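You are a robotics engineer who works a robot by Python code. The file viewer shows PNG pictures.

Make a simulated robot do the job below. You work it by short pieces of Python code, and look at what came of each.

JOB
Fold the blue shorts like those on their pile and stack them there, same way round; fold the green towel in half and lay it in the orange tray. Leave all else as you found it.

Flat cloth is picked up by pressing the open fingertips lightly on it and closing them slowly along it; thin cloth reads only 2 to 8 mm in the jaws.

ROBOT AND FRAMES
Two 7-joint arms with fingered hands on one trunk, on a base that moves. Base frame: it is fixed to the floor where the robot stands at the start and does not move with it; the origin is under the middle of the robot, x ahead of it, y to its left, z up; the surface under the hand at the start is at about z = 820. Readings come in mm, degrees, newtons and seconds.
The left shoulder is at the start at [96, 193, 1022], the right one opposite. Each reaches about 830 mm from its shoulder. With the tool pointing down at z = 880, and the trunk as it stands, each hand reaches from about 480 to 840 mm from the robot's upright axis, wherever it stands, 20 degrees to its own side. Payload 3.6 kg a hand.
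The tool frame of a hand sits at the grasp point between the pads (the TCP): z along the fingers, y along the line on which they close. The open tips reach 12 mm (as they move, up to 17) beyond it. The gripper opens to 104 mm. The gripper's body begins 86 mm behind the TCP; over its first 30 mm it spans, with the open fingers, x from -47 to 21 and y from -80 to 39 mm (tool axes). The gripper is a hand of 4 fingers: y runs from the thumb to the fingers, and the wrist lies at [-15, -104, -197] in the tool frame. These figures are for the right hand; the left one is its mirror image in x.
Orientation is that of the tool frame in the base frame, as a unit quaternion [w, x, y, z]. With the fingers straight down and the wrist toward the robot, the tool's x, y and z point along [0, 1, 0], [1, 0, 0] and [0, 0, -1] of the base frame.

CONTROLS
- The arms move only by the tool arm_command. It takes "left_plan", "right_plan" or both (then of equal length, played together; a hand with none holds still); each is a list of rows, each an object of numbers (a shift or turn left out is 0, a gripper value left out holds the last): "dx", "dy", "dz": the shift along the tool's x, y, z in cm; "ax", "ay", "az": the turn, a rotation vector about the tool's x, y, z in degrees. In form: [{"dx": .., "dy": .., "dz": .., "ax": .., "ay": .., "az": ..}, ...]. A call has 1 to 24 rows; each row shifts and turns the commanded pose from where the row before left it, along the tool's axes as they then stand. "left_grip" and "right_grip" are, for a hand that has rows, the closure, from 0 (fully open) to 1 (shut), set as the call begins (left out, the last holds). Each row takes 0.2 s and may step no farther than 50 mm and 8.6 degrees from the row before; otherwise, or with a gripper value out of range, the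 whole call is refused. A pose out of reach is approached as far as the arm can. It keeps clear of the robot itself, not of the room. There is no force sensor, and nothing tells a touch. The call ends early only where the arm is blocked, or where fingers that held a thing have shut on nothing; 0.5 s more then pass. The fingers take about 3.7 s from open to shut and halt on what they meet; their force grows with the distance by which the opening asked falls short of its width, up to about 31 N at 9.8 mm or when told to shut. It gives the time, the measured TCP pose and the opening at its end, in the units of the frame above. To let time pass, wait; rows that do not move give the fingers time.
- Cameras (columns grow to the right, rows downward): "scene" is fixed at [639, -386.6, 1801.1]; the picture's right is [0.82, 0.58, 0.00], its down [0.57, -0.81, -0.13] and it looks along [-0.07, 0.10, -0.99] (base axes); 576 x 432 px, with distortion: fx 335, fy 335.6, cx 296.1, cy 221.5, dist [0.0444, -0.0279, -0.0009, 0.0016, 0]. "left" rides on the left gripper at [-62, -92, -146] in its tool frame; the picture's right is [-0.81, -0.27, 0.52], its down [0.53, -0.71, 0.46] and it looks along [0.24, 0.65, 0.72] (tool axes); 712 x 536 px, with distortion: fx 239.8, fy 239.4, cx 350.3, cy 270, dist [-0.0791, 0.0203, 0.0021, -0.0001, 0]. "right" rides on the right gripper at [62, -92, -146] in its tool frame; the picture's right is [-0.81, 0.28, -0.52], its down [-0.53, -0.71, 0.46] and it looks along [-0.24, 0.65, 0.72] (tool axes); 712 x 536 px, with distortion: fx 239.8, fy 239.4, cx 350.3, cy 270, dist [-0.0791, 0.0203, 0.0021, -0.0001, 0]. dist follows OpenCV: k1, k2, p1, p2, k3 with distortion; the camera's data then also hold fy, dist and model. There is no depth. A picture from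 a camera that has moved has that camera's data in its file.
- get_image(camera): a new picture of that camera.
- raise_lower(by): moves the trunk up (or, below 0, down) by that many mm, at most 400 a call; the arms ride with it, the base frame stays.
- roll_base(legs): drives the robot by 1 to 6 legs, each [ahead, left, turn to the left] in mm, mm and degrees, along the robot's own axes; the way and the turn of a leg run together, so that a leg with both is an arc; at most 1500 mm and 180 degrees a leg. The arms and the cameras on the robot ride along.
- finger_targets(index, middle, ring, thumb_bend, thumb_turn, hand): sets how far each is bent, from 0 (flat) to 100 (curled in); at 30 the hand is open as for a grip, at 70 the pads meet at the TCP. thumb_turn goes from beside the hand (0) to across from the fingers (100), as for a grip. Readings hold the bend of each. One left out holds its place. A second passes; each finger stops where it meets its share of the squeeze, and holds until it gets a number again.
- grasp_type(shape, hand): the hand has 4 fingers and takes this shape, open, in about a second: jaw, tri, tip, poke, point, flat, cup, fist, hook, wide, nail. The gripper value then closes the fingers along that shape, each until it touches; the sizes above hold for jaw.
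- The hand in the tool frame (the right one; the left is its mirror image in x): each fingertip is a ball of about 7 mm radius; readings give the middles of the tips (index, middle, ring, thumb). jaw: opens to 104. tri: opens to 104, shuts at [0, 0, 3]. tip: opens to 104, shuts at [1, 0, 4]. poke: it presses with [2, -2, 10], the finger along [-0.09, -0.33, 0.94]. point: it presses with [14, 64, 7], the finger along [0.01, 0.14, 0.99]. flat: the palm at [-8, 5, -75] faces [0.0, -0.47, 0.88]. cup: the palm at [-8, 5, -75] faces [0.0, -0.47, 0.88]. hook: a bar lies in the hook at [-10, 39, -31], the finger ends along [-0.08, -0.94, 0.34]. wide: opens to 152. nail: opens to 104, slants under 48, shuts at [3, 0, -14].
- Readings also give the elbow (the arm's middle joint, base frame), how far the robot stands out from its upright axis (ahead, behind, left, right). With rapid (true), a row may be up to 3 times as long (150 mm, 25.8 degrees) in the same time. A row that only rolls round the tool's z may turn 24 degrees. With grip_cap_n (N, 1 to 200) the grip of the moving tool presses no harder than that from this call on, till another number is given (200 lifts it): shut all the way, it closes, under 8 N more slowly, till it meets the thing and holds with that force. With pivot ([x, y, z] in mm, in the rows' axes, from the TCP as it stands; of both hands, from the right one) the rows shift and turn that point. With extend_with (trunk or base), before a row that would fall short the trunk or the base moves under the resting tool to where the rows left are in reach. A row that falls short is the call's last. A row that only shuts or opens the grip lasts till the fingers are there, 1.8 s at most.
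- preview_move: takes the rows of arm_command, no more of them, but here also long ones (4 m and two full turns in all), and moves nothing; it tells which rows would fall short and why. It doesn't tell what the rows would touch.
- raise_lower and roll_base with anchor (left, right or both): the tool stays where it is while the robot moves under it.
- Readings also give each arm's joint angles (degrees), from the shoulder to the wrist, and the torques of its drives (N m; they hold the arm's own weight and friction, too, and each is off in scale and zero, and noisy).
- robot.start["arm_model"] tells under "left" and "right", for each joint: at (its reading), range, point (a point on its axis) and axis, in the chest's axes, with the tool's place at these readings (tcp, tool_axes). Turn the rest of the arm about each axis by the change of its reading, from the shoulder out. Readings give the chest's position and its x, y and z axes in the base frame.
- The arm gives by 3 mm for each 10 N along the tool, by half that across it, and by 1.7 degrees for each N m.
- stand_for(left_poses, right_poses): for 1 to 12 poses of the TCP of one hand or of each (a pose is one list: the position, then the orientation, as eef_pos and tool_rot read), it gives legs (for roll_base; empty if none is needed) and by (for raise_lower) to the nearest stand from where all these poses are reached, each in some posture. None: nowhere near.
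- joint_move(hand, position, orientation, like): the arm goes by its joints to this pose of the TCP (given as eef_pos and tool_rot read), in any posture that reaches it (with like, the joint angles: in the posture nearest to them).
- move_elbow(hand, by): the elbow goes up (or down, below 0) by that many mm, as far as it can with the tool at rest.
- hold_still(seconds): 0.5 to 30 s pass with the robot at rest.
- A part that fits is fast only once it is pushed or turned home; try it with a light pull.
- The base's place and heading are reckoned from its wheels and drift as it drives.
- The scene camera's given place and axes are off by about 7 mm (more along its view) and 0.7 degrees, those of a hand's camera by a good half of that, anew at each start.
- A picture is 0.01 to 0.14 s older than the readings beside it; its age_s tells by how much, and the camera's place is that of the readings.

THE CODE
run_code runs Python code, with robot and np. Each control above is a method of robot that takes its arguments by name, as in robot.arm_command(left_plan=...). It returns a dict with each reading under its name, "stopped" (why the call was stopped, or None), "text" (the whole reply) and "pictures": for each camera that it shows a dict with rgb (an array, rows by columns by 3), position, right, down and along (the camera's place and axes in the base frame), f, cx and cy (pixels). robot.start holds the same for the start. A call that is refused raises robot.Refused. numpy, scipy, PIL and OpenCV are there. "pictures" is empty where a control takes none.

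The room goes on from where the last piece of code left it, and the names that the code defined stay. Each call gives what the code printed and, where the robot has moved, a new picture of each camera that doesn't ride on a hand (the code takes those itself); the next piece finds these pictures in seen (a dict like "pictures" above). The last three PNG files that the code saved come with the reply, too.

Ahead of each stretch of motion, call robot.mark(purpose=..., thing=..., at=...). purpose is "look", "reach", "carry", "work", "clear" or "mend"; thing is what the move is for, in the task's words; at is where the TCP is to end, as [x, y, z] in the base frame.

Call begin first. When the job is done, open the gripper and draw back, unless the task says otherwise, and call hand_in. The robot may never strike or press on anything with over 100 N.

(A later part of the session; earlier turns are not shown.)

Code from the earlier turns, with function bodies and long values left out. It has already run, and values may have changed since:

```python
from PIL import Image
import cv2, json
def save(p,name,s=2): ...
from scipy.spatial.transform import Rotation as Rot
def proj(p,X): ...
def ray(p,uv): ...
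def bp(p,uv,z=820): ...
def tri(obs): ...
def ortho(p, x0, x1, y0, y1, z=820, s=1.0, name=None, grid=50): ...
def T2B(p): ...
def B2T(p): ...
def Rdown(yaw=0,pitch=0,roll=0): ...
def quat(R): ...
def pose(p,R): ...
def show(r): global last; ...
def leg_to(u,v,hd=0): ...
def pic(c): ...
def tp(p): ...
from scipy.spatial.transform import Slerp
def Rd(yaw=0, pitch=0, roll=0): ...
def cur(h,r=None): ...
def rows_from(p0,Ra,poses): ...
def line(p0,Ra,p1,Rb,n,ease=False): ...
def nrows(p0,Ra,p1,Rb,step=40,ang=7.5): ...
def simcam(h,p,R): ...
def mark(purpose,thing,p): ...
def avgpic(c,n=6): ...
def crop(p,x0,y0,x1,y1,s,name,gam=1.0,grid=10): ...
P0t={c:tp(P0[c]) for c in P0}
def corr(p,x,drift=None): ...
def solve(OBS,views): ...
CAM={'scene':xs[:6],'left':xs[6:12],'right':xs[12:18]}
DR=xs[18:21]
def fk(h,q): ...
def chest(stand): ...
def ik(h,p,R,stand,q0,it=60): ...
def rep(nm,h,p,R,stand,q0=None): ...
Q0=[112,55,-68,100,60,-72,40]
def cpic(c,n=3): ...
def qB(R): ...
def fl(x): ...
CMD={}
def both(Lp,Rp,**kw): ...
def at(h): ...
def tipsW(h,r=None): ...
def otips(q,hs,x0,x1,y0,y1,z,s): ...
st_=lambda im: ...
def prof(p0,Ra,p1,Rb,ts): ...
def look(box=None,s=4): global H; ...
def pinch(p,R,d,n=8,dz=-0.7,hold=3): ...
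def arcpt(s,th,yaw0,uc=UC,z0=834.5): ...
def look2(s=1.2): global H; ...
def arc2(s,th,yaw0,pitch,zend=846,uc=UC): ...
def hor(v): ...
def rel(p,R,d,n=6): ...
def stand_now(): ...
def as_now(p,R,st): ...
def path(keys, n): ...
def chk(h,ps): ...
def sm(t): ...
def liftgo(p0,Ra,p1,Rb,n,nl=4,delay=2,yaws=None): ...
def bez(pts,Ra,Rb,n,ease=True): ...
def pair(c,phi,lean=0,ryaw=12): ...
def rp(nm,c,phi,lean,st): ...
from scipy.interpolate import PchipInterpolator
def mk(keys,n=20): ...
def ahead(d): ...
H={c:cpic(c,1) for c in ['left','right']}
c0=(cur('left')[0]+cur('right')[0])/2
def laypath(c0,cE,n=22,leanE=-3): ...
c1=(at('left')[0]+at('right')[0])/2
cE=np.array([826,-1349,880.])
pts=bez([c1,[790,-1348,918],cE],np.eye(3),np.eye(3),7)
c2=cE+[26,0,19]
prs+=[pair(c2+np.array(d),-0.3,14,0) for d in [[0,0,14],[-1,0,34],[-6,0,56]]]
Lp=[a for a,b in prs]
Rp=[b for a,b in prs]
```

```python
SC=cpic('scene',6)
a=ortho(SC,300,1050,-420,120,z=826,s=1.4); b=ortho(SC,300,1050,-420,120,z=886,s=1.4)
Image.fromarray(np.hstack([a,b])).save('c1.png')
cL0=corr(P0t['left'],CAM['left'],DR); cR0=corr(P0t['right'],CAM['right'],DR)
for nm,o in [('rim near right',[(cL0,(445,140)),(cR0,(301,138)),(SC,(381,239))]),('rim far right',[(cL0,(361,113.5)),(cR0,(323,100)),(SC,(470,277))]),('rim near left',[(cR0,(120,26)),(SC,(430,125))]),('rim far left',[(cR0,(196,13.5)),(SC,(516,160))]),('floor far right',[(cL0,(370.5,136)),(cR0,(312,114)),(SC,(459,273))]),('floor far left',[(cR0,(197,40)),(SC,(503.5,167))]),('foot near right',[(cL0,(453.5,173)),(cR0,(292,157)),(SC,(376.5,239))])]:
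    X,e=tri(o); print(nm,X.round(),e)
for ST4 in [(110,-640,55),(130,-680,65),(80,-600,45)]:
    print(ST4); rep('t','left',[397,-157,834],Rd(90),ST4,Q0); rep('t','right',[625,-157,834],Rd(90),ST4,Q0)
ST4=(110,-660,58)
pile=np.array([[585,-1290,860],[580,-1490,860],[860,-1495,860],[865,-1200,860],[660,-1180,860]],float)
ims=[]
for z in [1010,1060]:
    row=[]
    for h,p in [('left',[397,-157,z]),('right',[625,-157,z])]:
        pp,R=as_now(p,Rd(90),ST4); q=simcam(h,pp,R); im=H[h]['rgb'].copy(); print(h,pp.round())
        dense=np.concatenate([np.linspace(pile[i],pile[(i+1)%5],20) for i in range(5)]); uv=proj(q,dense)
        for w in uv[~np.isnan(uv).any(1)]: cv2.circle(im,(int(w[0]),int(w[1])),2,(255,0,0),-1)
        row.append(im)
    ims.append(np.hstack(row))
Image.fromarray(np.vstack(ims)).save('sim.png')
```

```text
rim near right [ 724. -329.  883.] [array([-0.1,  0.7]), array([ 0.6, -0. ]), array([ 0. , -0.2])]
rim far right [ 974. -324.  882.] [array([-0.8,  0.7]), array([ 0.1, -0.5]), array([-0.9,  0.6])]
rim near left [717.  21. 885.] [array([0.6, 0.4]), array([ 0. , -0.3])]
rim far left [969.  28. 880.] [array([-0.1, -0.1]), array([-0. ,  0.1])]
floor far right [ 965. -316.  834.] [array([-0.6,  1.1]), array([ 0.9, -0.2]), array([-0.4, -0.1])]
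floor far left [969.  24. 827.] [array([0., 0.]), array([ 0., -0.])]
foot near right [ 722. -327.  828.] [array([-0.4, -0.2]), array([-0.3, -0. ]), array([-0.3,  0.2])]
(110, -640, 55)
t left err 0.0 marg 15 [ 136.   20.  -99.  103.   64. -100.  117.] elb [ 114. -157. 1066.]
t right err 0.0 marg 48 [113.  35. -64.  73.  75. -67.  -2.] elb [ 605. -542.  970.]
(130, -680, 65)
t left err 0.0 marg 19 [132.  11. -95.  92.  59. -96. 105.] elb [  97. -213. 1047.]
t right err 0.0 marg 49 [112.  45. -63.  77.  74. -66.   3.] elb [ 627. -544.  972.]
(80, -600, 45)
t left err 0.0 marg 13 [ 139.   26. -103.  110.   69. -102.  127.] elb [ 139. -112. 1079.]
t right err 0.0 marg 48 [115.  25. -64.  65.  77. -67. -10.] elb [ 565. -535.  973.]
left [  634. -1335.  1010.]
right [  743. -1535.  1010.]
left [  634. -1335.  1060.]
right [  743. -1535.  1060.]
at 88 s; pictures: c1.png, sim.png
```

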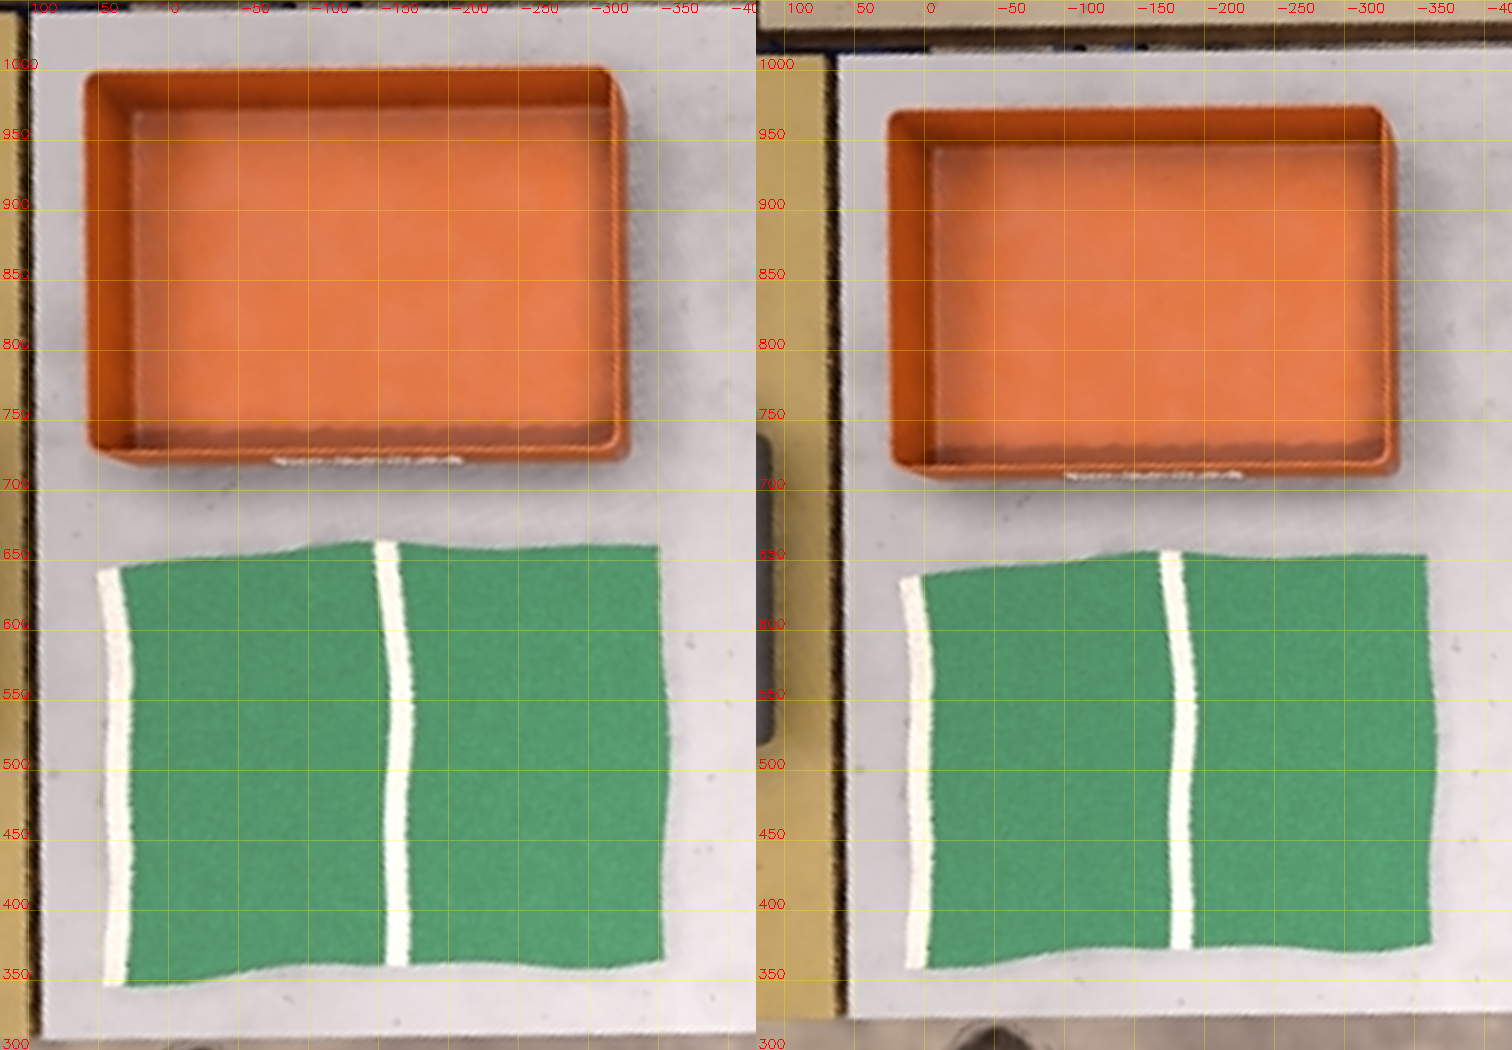

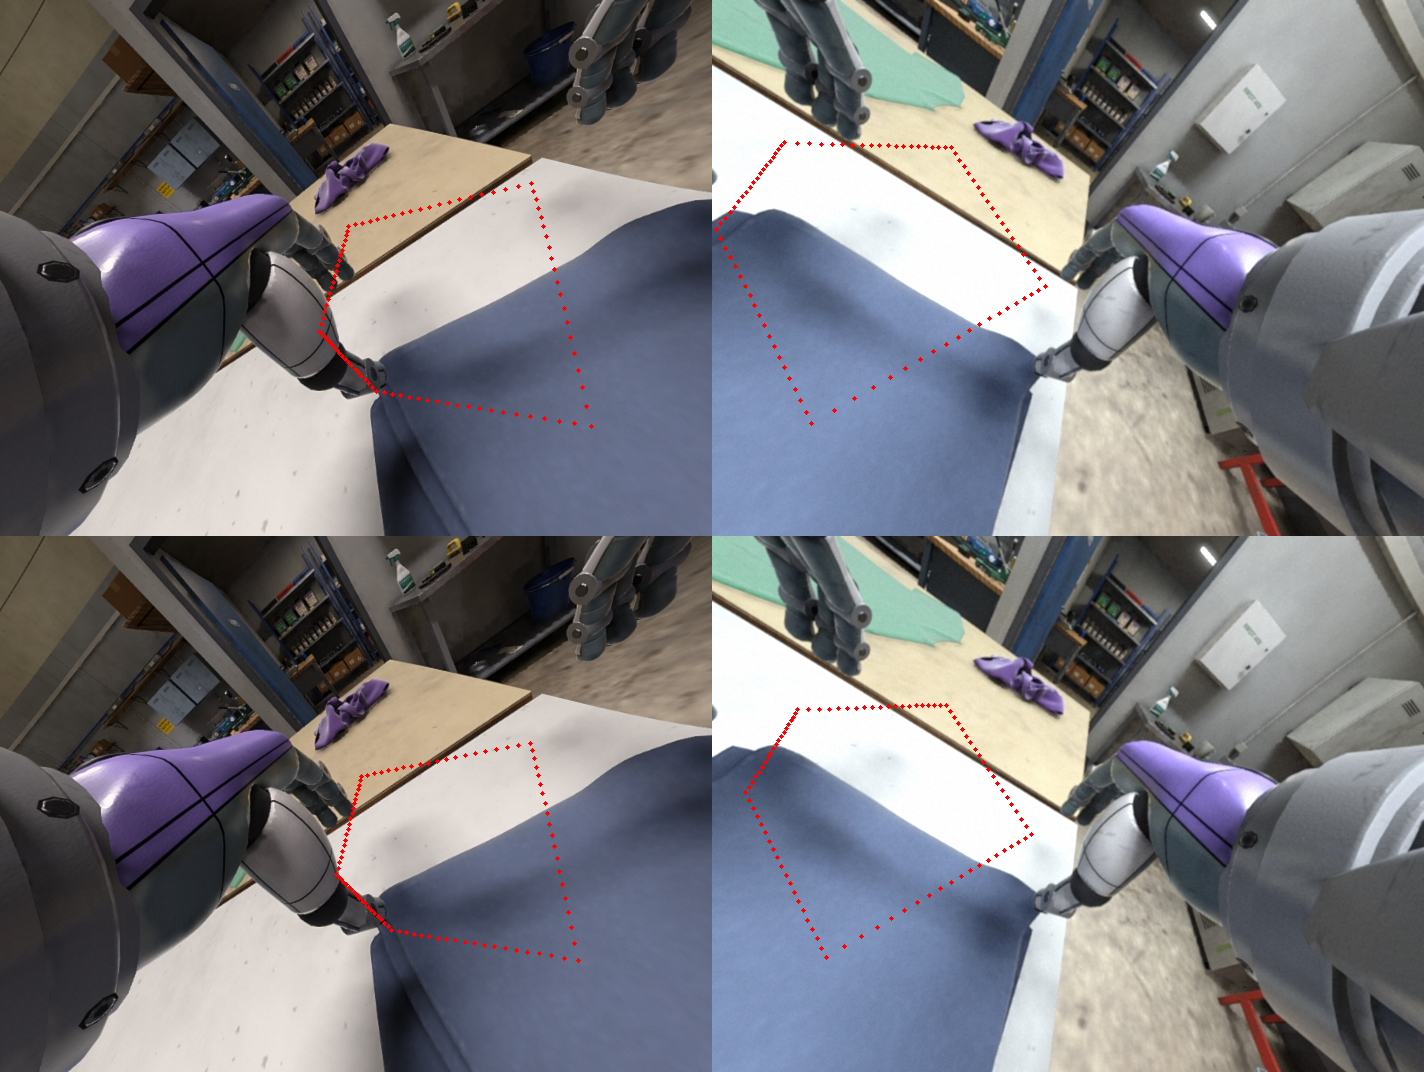

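```python
hl=as_now([397,-153,1005],Rd(90),ST4); hr=as_now([622,-151,1005],Rd(90),ST4)
Lp=liftgo(*at('left'),*hl,10,nl=5,delay=0); Rp=liftgo(*at('right'),*hr,10,nl=5,delay=0); chk('left',Lp); chk('right',Rp); both(Lp,Rp,preview=True)
mark('clear','blue shorts',hl[0])
r=both(Lp,Rp,left_grip=0.47,right_grip=0.47); look2()
HP=dict(H)
a=ortho(H['left'],520,920,-1560,-1130,z=860,s=1.8);b=ortho(H['right'],520,920,-1560,-1130,z=860,s=1.8)
Image.fromarray(np.hstack([a,b])).save('c1.png')
```

```text
left max step 2.93 max turn 5.82
right max step 1.84 max turn 5.82
every row is in reach
left fingertips at the last pose, as now bent (base frame): [[898.0, -1179.0, 1001.0], [887.0, -1165.0, 1001.0], [877.0, -1151.0, 1004.0], [831.0, -1225.0, 1002.0]]
right fingertips at the last pose, as now bent (base frame): [[1033.0, -1343.0, 1001.0], [1044.0, -1355.0, 1001.0], [1055.0, -1369.0, 1005.0], [973.0, -1399.0, 1002.0]]
t 90.4 stopped None
left [  636.6 -1332.7  1005. ] [0.002, 0.433, 0.901, 0.001] w 55.2 j [149.7, 14.4, -87.7, 85.3, 74.2, -106.5, 96.3] tq [15.46, 1.69, 5.68, -0.9, -0.57, 0.08, 0.06] elb [  445. -1101.  1144.]
right [  746.  -1529.1  1005.1] [0.0, 0.43, 0.903, 0.0] w 54.6 j [140.0, 29.8, -77.2, 53.9, 92.5, -75.6, -6.8] tq [18.26, -0.44, 4.53, 0.34, 0.14, 0.41, 0.03] elb [  403. -1664.  1094.]
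base [   54.6 -1323.5] -3.42 chest [  131. -1325.  1034.] [-249.0, 287.0] [780.0, 290.0, 300.0, 390.0]
left err [-0.5  0.2 -0. ] [-0.2  -0.16  0.14] bend [49.0, 49.0, 49.0, 49.0, 100.0] tips [[-5.7, 33.8, 4.2], [11.1, 36.2, 3.7], [28.0, 34.7, 1.0], [0.2, -37.0, 3.1]]
right err [-0.5  0.5  0.1] [-0.   -0.   -0.27] bend [49.0, 49.0, 49.0, 49.0, 100.0] tips [[6.5, 35.0, 4.7], [-11.7, 35.2, 3.6], [-28.0, 35.7, -0.2], [-0.3, -35.0, 3.3]]
at 90 s; pictures: scene, left.png, right.png, c1.png
```

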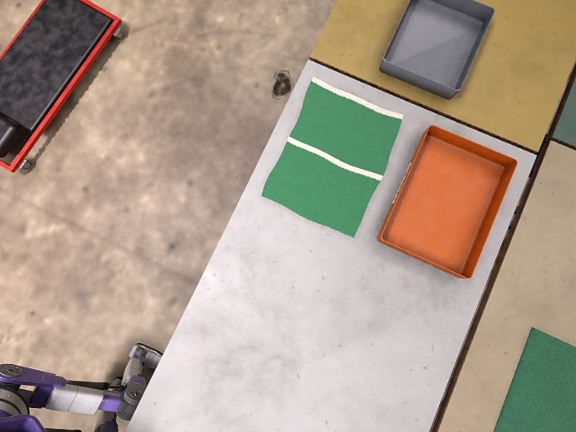

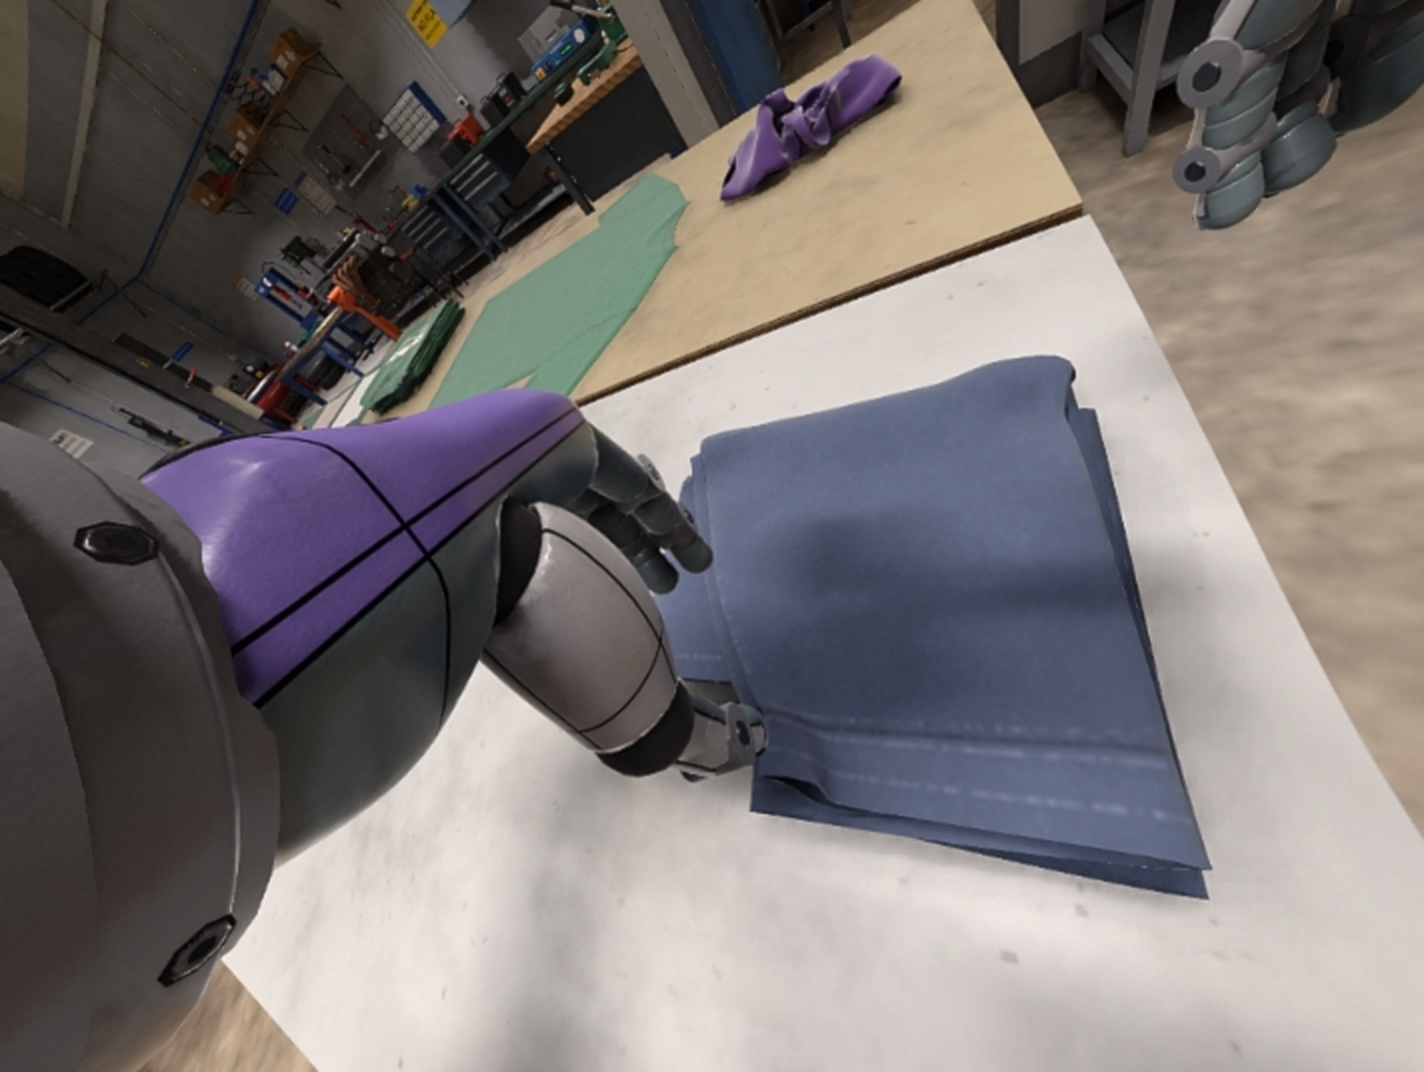

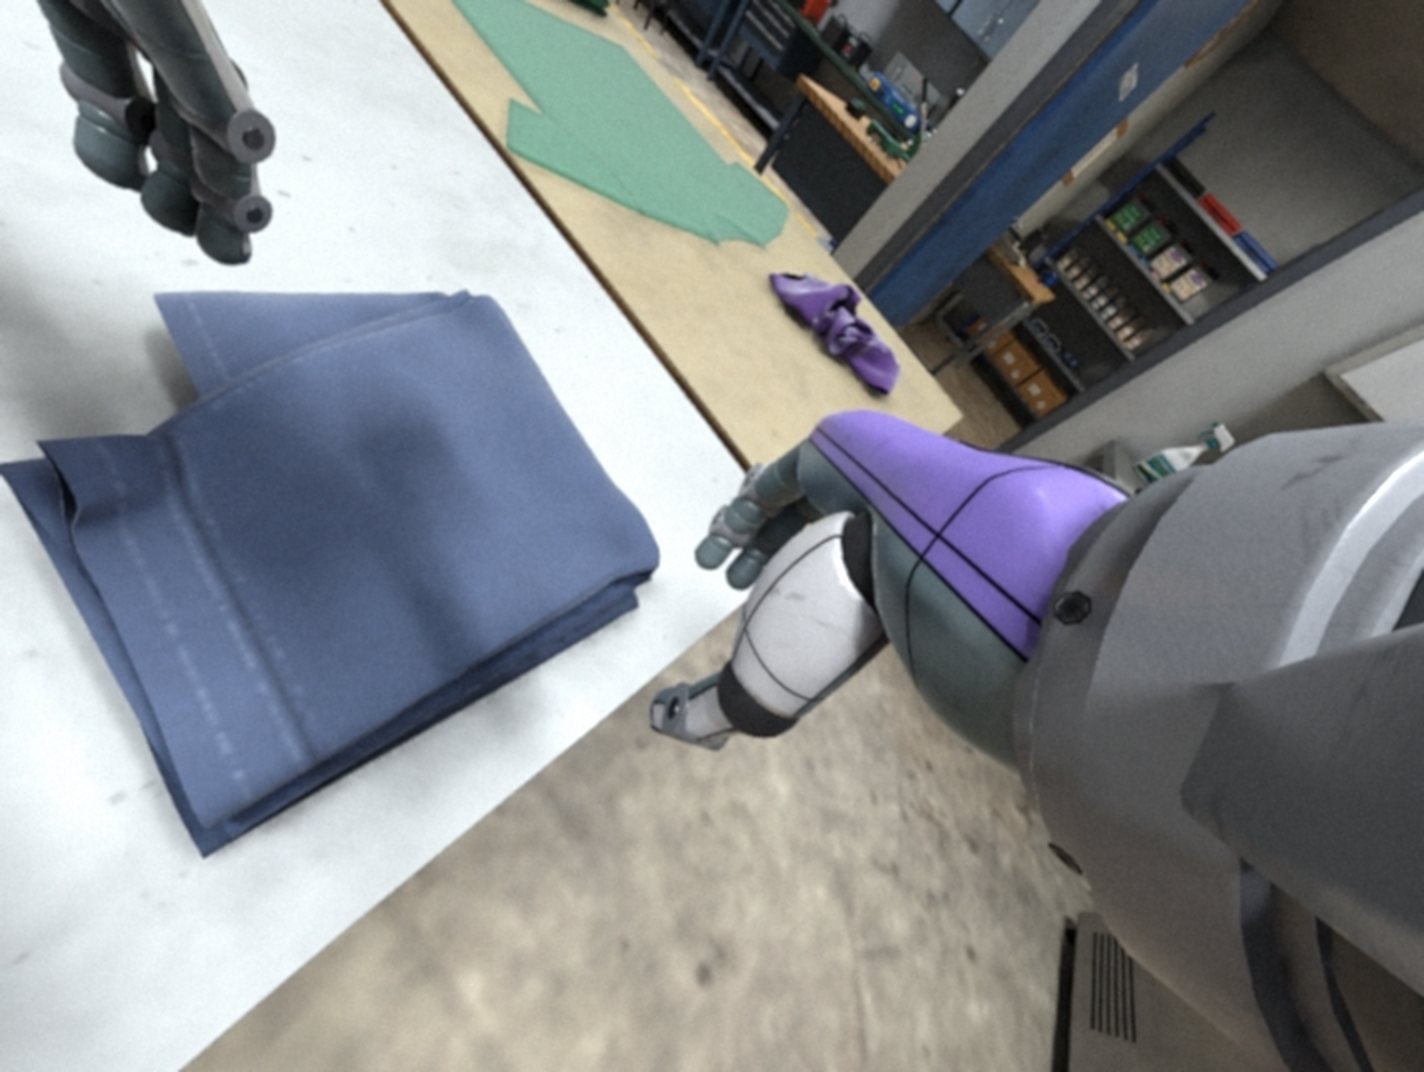

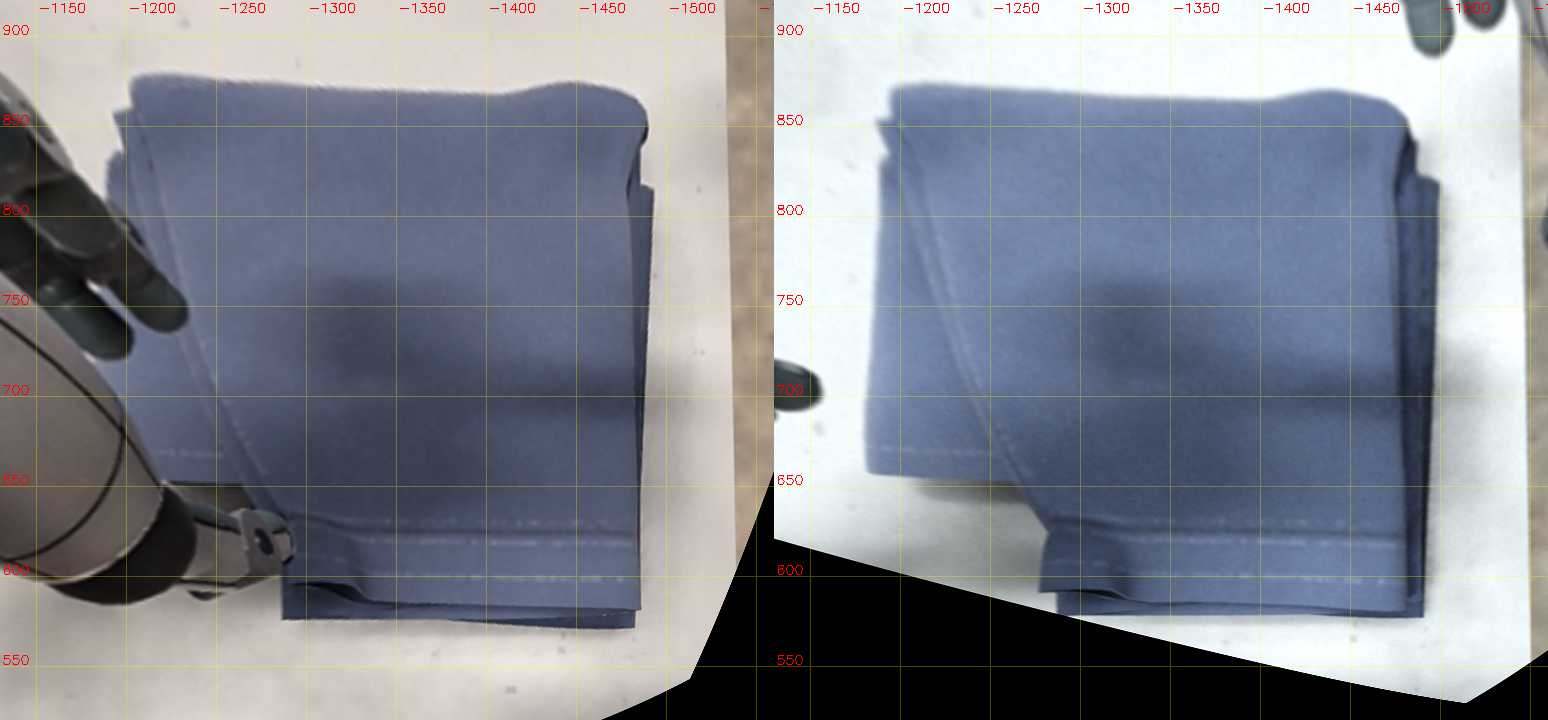

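```python
lg=leg_to(*ST4); print(lg)
mark('reach','green towel',[622,-151,1005])
r=robot.roll_base(legs=[lg]); show(r); CMD.clear(); look2()
a=ortho(H['left'],300,1020,-420,120,z=826,s=1.4);b=ortho(H['right'],300,1020,-420,120,z=826,s=1.4)
Image.fromarray(np.hstack([a,b])).save('c1.png')
```

```text
[370.92145789533265, 592.1765008645837, 61.41580762114275]
t 96.3 stopped None
left [ 434.2 -165.  1004.9] [0.001, -0.066, 0.998, 0.001] w 55.2 j [149.7, 14.4, -87.6, 85.3, 74.3, -106.5, 96.2] tq [15.77, 1.12, 5.26, -1.06, -0.63, -0.06, 0.04] elb [ 137. -210. 1144.]
right [ 658.8 -171.8 1005.2] [-0.001, -0.069, 0.998, 0.001] w 54.6 j [139.9, 29.9, -77.1, 54.2, 92.3, -75.5, -6.5] tq [18.43, -0.27, 4.35, 0.64, 0.12, 0.47, 0.02] elb [ 598. -536. 1093.]
base [ 119.6 -663.3] 55.78 chest [ 167. -594. 1034.] [-250.0, 286.0] [780.0, 290.0, 300.0, 390.0]
at 96 s; pictures: scene, left.png, right.png, c1.png
```

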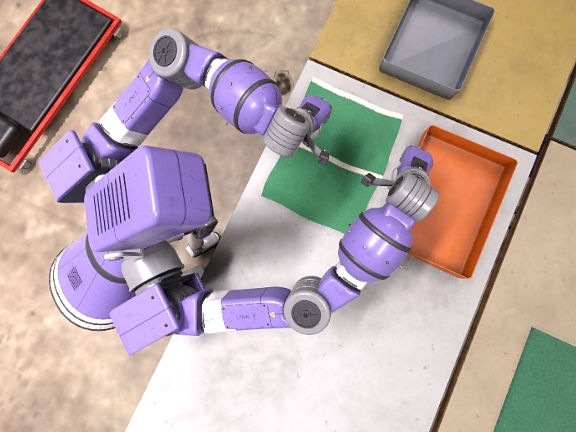

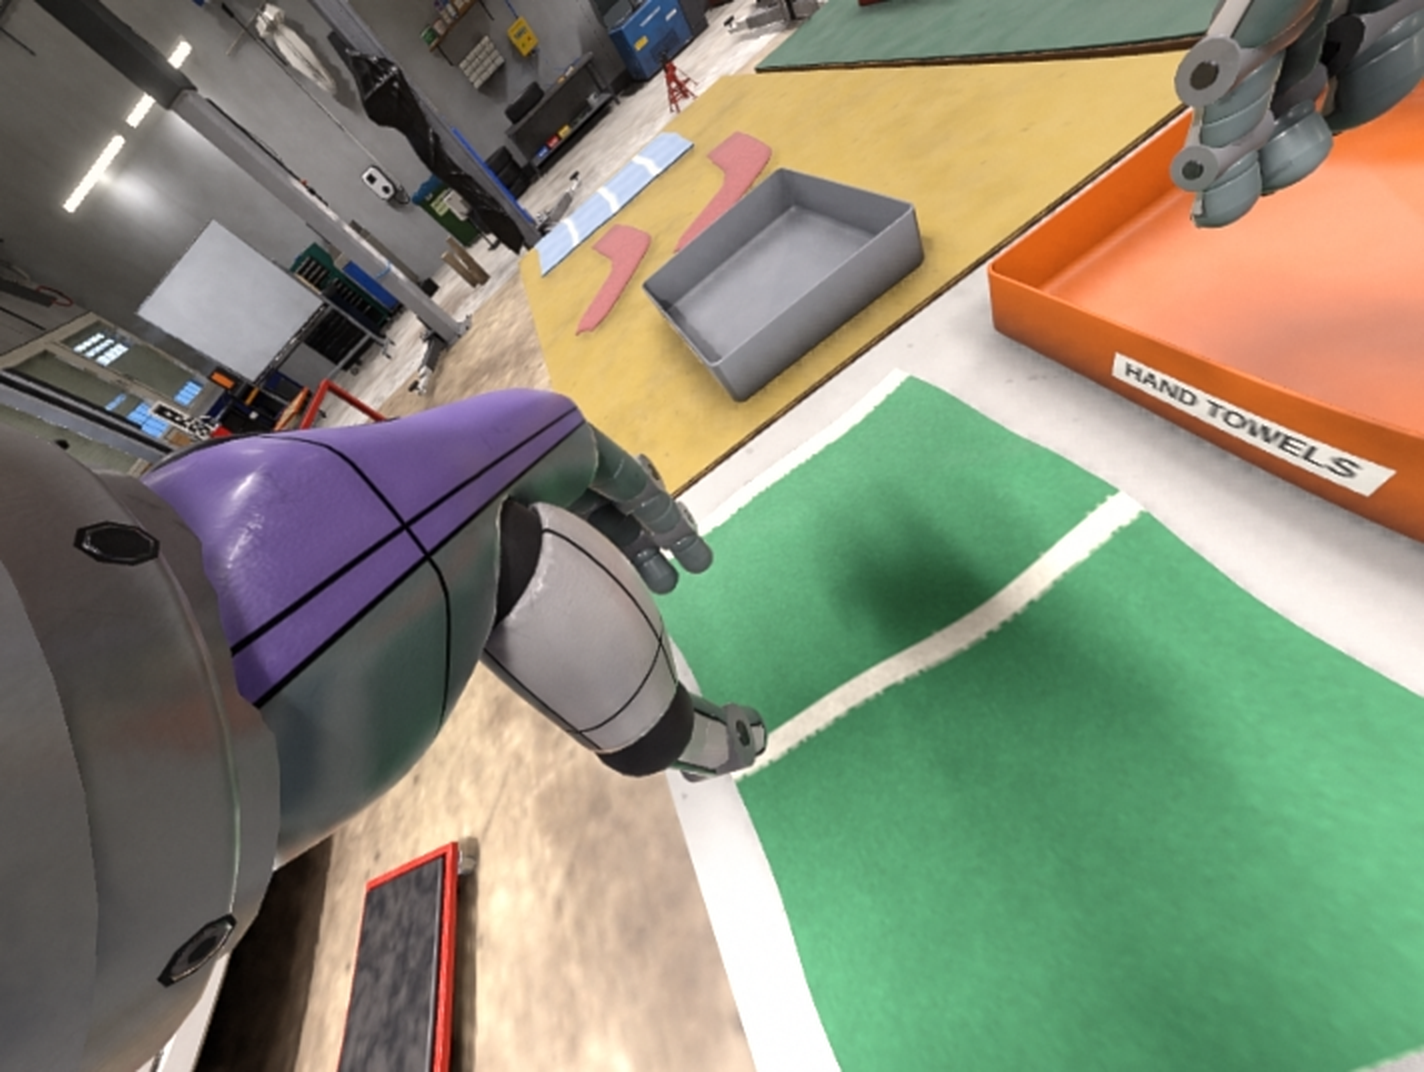

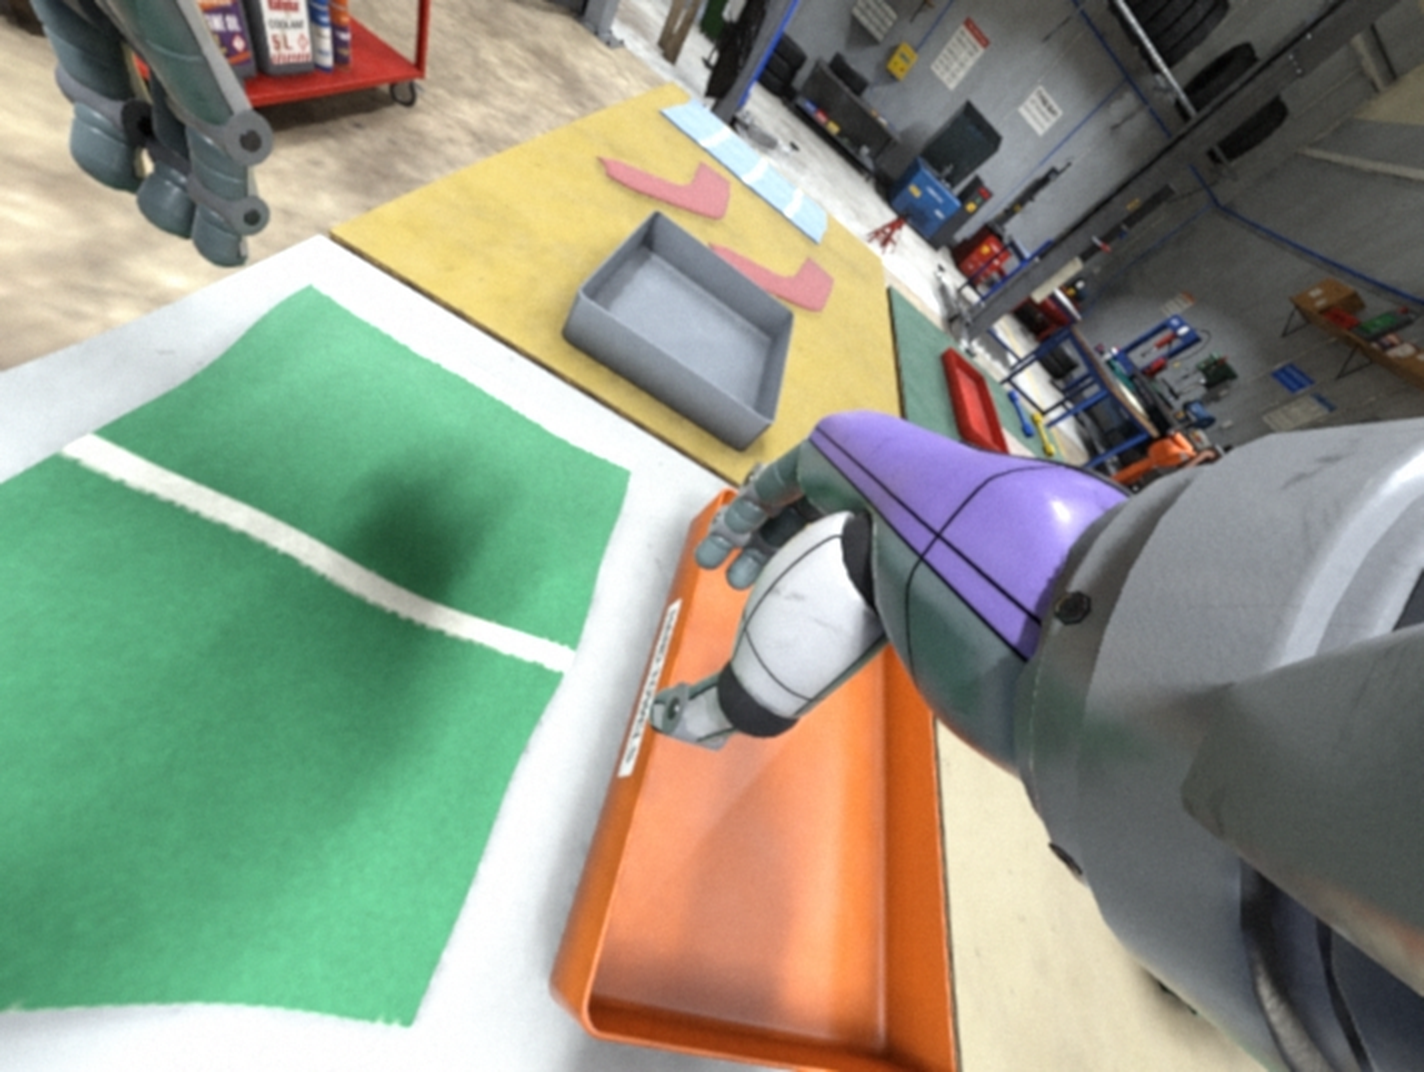

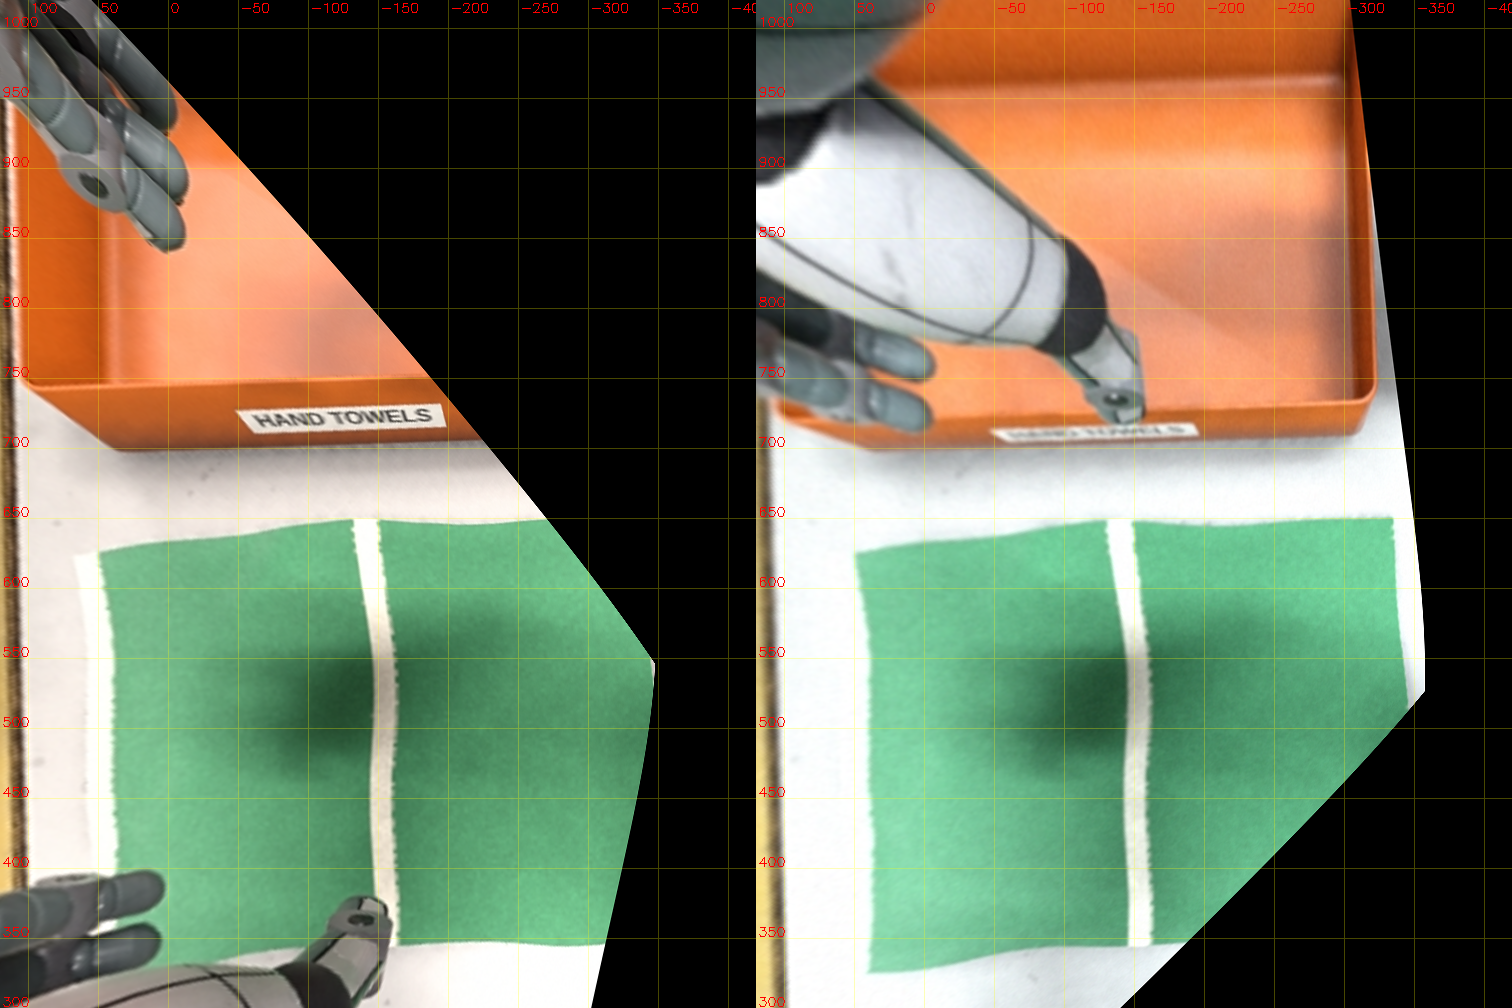

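```python
HALF=117.5; cT=np.array([497.5,-140.5,833.]); PH=92.6
(gL,RL),(gR,RR)=pair(cT,PH,0,0); print(gL,gR)
def down(h,g,R):
    p0,Ra=at(h); out=[]; sl=Slerp([0,1],Rot.from_matrix([Ra,R]))
    for tz,txy in zip([0.1,0.28,0.48,0.66,0.8,0.9,0.96,0.99,1],[0.15,0.42,0.7,0.9,1,1,1,1,1]):
        p=p0+(g-p0)*txy; p[2]=p0[2]+(g[2]-p0[2])*tz; out.append((p,sl(txy).as_matrix()))
    return out
Lp=down('left',gL,RL); Rp=down('right',gR,RR); both(Lp,Rp,preview=True)
mark('reach','green towel',gR)
r=both(Lp,Rp); look2()
a=otips(H['left'],['left','right'],320,680,-300,20,826,2.4); b=otips(H['right'],['left','right'],320,680,-300,20,826,2.4)
Image.fromarray(np.hstack([a,b])).save('c1.png')
```

```text
[ 380.12095805 -145.83015111  833.        ] [ 614.87904195 -135.16984889  833.        ]
every row is in reach
left fingertips at the last pose, as now bent (base frame): [[398.0, -42.0, 829.0], [381.0, -45.0, 829.0], [365.0, -49.0, 832.0], [408.0, -112.0, 830.0]]
right fingertips at the last pose, as now bent (base frame): [[616.0, 9.0, 829.0], [632.0, 12.0, 829.0], [649.0, 16.0, 833.0], [637.0, -58.0, 830.0]]
t 98.3 stopped None
left [ 379.4 -146.   834.4] [-0.001, -0.112, 0.994, 0.002] w 55.2 j [137.3, 24.8, -101.1, 103.7, 64.1, -97.4, 114.7] tq [13.81, 0.14, 4.73, 0.35, -0.2, -0.19, 0.07] elb [  94. -172. 1070.]
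right [ 614.5 -134.9  834.8] [0.002, -0.11, 0.994, 0.001] w 54.6 j [123.5, 29.4, -81.6, 63.6, 86.4, -57.8, -3.5] tq [16.53, 0.2, 4.14, 0.41, -0.06, 0.21, -0.03] elb [ 601. -525. 1010.]
base [ 119.5 -663.2] 55.78 chest [ 167. -595. 1034.] [-250.0, 286.0] [780.0, 290.0, 360.0, 390.0]
left err [-0.7 -0.2  1.4] [-0.24  0.09 -0.04] bend [49.0, 49.0, 49.0, 49.0, 100.0] tips [[-5.7, 33.8, 4.2], [11.1, 36.2, 3.7], [28.0, 34.7, 1.0], [0.2, -37.0, 3.1]]
right err [-0.4  0.2  1.8] [-0.09 -0.24  0.19] bend [49.0, 49.0, 49.0, 49.0, 100.0] tips [[6.5, 35.0, 4.7], [-10.5, 33.8, 4.3], [-28.0, 35.7, -0.2], [-0.3, -35.0, 3.3]]
at 98 s; pictures: scene, left.png, right.png, c1.png
```

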